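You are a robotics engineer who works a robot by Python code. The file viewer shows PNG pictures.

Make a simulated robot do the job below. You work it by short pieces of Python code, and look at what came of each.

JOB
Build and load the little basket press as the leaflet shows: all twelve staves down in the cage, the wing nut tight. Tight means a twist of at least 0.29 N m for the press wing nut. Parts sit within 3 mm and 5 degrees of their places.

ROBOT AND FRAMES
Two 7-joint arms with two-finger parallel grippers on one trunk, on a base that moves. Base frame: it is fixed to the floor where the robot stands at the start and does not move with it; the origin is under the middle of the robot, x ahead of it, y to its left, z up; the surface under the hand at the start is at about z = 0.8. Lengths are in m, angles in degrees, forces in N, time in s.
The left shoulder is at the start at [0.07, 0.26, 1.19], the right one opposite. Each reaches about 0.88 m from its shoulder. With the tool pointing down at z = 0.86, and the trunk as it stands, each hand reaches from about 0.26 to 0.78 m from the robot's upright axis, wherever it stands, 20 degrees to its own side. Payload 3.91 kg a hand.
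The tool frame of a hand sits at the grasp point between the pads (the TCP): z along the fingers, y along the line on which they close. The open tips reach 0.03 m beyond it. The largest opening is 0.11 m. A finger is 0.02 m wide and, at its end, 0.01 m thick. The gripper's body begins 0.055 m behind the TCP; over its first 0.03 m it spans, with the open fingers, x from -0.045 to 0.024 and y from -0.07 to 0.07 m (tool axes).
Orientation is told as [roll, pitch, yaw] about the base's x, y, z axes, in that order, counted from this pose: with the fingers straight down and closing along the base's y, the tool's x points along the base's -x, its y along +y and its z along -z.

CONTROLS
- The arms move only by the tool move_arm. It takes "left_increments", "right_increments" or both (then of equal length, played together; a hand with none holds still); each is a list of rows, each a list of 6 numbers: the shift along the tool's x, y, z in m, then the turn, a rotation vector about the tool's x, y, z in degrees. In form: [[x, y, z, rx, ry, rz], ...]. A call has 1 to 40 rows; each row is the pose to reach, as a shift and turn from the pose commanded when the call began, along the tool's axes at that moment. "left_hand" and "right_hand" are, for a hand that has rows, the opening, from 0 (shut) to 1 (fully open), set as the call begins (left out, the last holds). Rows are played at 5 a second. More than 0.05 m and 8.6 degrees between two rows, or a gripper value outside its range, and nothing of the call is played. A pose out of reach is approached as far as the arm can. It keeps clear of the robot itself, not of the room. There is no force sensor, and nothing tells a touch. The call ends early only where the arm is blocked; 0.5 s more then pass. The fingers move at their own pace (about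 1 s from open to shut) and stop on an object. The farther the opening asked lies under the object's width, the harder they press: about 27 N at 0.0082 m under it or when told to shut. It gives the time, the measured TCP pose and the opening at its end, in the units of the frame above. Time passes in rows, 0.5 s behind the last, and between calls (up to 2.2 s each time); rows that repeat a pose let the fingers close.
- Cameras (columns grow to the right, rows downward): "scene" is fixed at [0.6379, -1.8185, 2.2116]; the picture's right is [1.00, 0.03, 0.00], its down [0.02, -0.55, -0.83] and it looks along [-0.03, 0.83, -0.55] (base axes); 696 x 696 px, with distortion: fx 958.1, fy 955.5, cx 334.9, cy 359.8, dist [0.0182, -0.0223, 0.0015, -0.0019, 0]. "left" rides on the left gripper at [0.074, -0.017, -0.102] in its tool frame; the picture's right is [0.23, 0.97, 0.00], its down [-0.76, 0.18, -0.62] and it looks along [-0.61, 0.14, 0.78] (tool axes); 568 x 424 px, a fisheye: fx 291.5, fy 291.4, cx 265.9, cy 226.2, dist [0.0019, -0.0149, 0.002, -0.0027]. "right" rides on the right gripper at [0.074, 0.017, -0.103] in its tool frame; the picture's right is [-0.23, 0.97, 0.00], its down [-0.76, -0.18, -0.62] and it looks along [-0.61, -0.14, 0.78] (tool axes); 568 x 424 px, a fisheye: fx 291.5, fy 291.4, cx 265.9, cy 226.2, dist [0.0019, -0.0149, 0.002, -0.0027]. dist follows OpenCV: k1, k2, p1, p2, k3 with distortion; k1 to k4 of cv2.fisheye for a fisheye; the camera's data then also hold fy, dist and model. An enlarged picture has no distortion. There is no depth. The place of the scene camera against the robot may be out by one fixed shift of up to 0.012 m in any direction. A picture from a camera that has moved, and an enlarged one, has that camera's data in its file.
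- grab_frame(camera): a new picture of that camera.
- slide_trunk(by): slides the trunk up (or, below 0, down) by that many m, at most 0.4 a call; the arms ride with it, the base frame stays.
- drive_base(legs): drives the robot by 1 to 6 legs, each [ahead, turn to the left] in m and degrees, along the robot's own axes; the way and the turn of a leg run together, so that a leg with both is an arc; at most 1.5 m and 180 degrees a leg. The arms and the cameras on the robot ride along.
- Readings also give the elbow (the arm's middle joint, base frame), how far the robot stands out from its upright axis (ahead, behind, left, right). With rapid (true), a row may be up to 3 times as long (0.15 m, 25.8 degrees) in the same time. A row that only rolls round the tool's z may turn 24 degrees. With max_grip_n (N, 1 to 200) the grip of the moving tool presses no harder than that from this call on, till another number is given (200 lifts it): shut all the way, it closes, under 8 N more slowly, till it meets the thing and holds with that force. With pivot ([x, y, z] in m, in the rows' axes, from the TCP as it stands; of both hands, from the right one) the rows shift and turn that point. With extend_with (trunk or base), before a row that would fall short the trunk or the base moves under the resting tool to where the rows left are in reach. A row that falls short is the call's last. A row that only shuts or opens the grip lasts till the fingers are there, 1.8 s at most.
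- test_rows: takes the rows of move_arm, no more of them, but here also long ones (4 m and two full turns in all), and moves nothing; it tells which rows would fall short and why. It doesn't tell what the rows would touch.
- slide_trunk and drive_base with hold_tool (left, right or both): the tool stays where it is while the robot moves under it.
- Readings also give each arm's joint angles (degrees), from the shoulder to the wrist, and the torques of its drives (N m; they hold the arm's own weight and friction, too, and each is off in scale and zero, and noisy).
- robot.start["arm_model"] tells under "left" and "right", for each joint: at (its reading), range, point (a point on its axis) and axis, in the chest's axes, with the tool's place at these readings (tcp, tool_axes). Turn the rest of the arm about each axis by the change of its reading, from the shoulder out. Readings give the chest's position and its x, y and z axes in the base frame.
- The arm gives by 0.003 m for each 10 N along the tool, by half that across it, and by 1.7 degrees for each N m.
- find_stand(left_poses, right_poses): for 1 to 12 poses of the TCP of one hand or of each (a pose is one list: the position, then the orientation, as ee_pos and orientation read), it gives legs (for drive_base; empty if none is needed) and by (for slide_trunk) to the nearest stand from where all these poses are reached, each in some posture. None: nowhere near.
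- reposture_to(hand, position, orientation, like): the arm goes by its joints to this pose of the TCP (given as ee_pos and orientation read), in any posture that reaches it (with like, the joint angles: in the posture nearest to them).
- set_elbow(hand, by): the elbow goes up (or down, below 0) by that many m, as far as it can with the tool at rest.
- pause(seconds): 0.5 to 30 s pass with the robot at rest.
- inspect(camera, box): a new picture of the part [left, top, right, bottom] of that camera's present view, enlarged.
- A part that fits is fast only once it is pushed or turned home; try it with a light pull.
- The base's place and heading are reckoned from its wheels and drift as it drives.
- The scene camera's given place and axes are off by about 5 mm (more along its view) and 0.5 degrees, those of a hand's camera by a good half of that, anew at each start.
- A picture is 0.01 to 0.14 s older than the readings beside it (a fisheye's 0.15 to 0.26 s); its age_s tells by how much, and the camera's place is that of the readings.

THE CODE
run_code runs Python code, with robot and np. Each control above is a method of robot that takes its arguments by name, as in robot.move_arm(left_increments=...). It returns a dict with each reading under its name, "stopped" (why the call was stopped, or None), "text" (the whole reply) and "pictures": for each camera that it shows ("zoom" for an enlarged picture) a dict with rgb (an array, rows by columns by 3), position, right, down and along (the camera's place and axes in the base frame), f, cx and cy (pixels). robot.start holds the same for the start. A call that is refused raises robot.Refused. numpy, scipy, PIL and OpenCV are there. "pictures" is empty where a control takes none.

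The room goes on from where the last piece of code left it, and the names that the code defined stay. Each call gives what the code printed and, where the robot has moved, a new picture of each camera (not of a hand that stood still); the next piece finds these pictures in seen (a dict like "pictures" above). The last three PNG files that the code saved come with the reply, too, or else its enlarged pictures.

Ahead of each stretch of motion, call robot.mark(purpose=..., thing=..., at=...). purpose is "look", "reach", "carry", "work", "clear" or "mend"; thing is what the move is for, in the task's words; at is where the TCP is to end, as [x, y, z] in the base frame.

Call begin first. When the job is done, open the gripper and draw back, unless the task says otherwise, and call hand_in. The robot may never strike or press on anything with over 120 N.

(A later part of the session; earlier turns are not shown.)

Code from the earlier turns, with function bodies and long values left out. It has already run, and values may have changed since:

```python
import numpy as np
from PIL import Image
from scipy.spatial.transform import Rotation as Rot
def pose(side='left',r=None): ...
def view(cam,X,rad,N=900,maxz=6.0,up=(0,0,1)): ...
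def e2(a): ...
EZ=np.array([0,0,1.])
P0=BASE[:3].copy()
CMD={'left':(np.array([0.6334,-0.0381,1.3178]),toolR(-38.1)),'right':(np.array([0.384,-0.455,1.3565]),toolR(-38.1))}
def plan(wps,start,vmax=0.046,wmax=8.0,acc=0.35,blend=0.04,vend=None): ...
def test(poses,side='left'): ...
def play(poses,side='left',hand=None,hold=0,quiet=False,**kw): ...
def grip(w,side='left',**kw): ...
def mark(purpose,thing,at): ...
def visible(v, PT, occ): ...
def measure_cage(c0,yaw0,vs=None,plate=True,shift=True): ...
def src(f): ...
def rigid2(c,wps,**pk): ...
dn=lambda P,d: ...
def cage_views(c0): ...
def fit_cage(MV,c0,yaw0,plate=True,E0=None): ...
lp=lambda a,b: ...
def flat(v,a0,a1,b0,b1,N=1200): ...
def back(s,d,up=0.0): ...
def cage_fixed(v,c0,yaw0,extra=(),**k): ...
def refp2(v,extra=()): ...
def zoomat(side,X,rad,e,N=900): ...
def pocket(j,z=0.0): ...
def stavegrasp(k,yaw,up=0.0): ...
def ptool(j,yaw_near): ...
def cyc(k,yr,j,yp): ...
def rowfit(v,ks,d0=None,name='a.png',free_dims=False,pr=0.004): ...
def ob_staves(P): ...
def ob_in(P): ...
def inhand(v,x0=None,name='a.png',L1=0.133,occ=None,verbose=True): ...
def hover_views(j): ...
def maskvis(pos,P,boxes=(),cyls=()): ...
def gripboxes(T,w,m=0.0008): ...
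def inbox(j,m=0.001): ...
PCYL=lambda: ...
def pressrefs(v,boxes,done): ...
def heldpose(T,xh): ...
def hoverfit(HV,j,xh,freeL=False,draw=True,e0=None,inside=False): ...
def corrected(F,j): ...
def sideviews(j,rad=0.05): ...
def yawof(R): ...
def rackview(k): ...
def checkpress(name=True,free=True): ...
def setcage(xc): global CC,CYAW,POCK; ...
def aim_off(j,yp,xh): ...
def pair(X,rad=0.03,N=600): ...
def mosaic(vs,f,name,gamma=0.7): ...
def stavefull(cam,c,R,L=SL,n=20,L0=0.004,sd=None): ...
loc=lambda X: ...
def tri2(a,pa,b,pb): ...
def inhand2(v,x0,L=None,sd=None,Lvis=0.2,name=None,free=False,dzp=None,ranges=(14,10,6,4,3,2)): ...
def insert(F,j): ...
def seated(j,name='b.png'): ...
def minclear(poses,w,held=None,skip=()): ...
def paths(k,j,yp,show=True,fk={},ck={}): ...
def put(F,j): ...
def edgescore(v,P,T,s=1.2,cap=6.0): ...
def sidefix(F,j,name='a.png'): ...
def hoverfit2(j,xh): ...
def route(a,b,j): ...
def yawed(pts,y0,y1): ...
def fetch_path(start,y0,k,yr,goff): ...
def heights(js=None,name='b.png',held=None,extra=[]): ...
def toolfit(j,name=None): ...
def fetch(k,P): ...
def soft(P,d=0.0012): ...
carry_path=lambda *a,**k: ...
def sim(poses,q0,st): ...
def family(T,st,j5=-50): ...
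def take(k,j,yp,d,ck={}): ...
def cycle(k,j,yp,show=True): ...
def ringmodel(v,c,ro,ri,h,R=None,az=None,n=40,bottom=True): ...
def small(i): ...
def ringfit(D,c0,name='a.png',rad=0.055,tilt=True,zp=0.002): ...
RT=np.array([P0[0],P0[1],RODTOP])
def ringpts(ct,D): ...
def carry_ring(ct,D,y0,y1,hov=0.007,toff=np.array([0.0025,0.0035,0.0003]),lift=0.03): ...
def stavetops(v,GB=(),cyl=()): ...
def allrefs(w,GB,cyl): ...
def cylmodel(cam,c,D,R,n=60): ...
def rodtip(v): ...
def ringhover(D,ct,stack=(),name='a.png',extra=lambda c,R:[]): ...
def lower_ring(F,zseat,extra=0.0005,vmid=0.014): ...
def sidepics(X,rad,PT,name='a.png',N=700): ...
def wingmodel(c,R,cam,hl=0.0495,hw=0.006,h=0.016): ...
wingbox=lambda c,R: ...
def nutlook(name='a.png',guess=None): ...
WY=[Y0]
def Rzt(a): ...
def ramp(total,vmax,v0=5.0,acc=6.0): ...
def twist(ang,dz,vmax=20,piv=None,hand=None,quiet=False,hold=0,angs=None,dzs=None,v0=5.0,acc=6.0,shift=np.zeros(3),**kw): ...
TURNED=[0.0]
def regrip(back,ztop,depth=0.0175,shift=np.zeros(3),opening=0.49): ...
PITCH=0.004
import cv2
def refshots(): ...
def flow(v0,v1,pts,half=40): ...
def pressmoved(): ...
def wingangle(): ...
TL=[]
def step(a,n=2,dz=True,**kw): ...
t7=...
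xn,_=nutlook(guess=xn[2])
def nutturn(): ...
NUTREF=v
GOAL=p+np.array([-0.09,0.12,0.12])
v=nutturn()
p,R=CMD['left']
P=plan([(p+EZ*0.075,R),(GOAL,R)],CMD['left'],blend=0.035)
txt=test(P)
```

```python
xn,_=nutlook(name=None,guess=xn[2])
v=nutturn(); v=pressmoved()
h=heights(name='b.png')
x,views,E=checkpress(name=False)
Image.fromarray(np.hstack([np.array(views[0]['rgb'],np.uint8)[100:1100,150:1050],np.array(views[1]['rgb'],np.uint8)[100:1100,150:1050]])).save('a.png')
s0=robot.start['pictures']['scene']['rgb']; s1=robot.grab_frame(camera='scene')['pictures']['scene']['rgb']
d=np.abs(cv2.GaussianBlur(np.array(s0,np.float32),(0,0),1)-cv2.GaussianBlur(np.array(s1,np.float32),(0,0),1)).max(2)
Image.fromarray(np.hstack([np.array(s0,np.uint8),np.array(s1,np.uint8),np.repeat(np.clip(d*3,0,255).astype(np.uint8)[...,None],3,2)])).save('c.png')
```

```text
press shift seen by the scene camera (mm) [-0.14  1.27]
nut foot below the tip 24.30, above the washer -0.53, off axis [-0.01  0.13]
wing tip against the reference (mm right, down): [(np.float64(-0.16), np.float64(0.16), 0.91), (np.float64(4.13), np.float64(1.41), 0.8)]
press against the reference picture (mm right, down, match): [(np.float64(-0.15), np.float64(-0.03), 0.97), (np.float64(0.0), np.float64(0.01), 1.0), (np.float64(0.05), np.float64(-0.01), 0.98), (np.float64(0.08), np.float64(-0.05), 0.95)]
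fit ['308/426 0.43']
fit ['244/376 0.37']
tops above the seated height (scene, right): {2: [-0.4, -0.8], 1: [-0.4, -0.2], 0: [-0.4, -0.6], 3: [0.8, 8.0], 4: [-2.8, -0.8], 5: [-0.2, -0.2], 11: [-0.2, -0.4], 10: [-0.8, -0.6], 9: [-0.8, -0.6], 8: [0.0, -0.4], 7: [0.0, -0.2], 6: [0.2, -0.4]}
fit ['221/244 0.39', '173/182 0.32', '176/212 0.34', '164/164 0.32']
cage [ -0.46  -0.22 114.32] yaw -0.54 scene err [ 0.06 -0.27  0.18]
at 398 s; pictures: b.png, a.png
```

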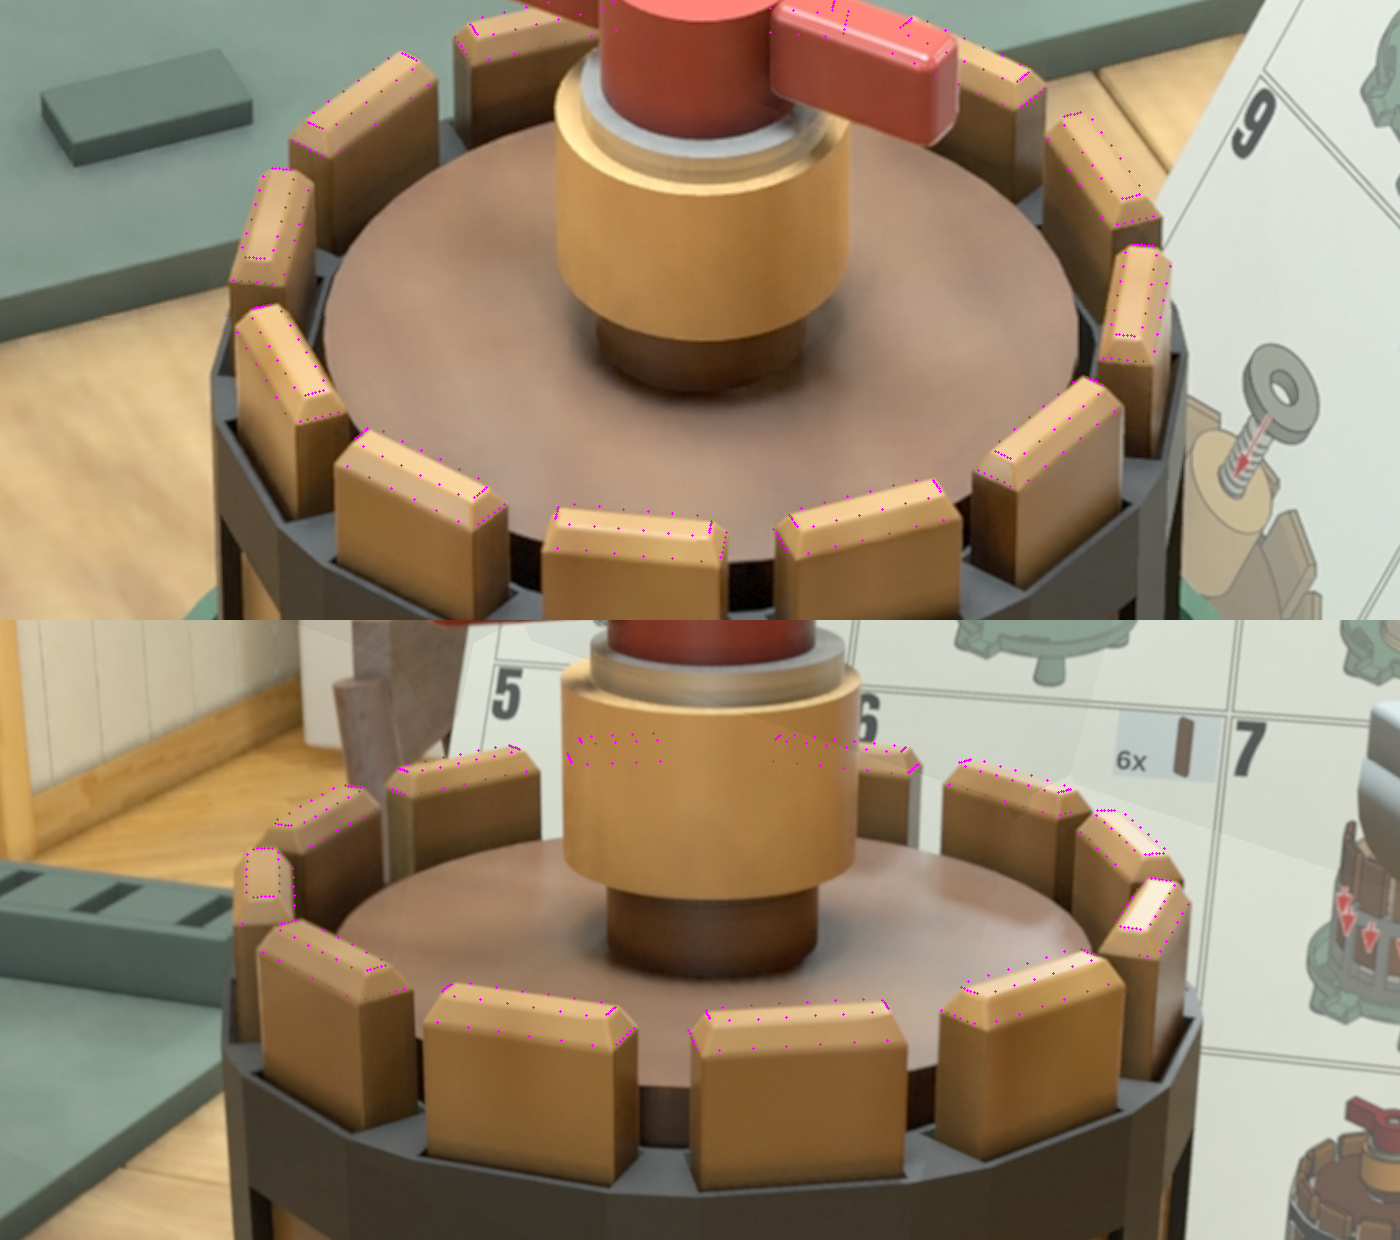

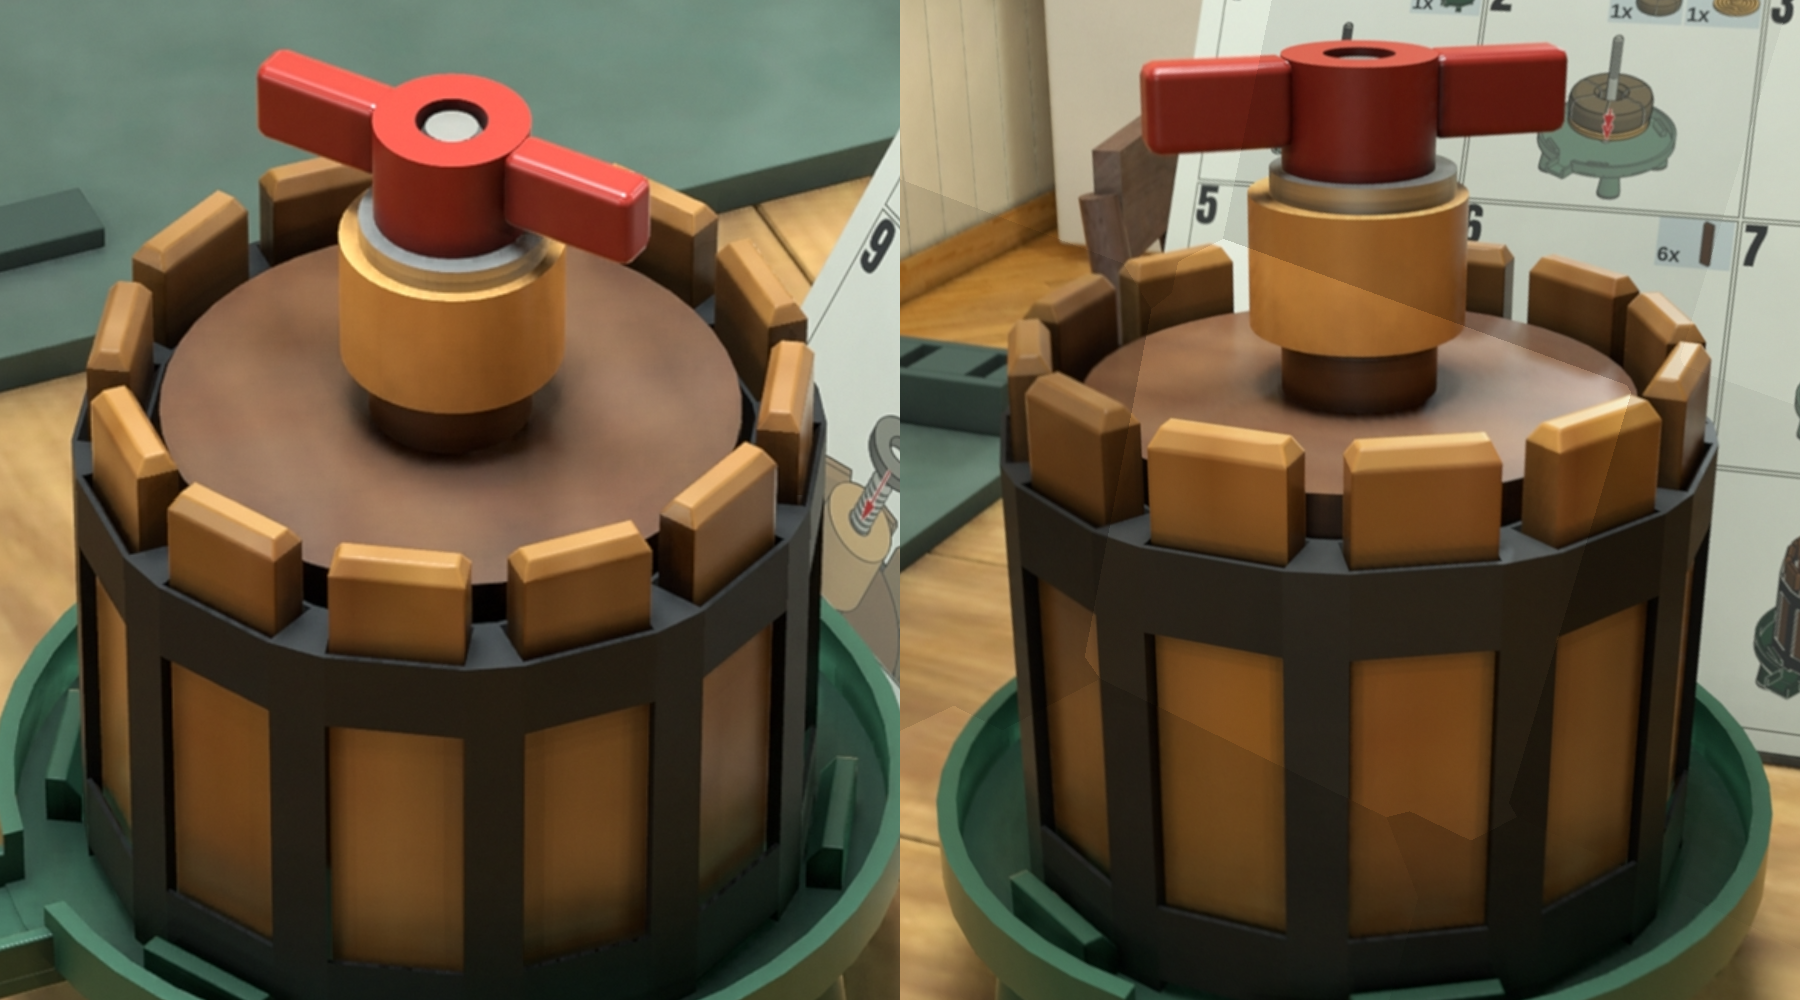

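```python
import os
print(os.getcwd(), os.path.exists('c.png'))
Image.fromarray(np.hstack([np.array(s0,np.uint8),np.array(s1,np.uint8),np.repeat(np.clip(d*3,0,255).astype(np.uint8)[...,None],3,2)])).resize((1800,600)).save('room.png')
```

```text
/workdir/runs/start0 True
at 398 s; pictures: room.png
```

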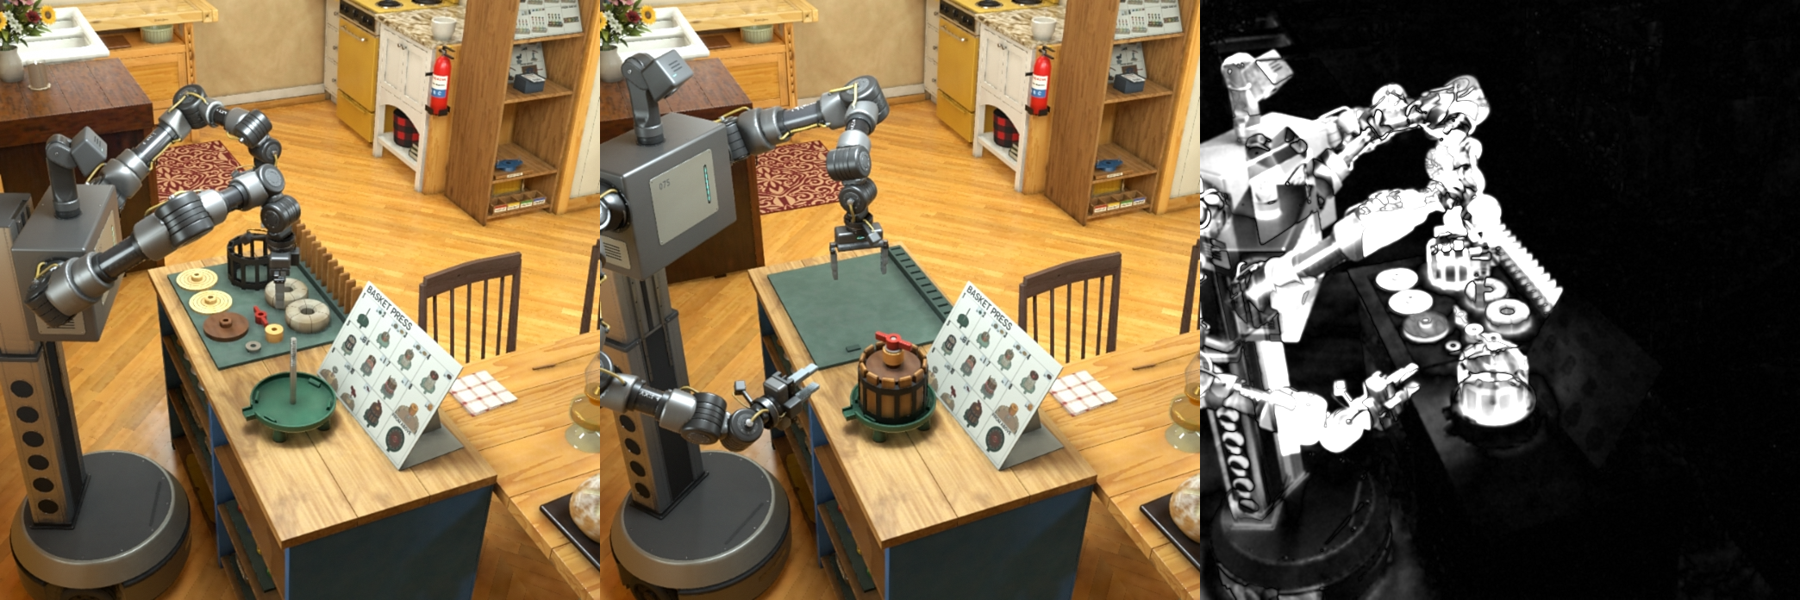

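Request:
hand_in()

```text
Handed in.
```

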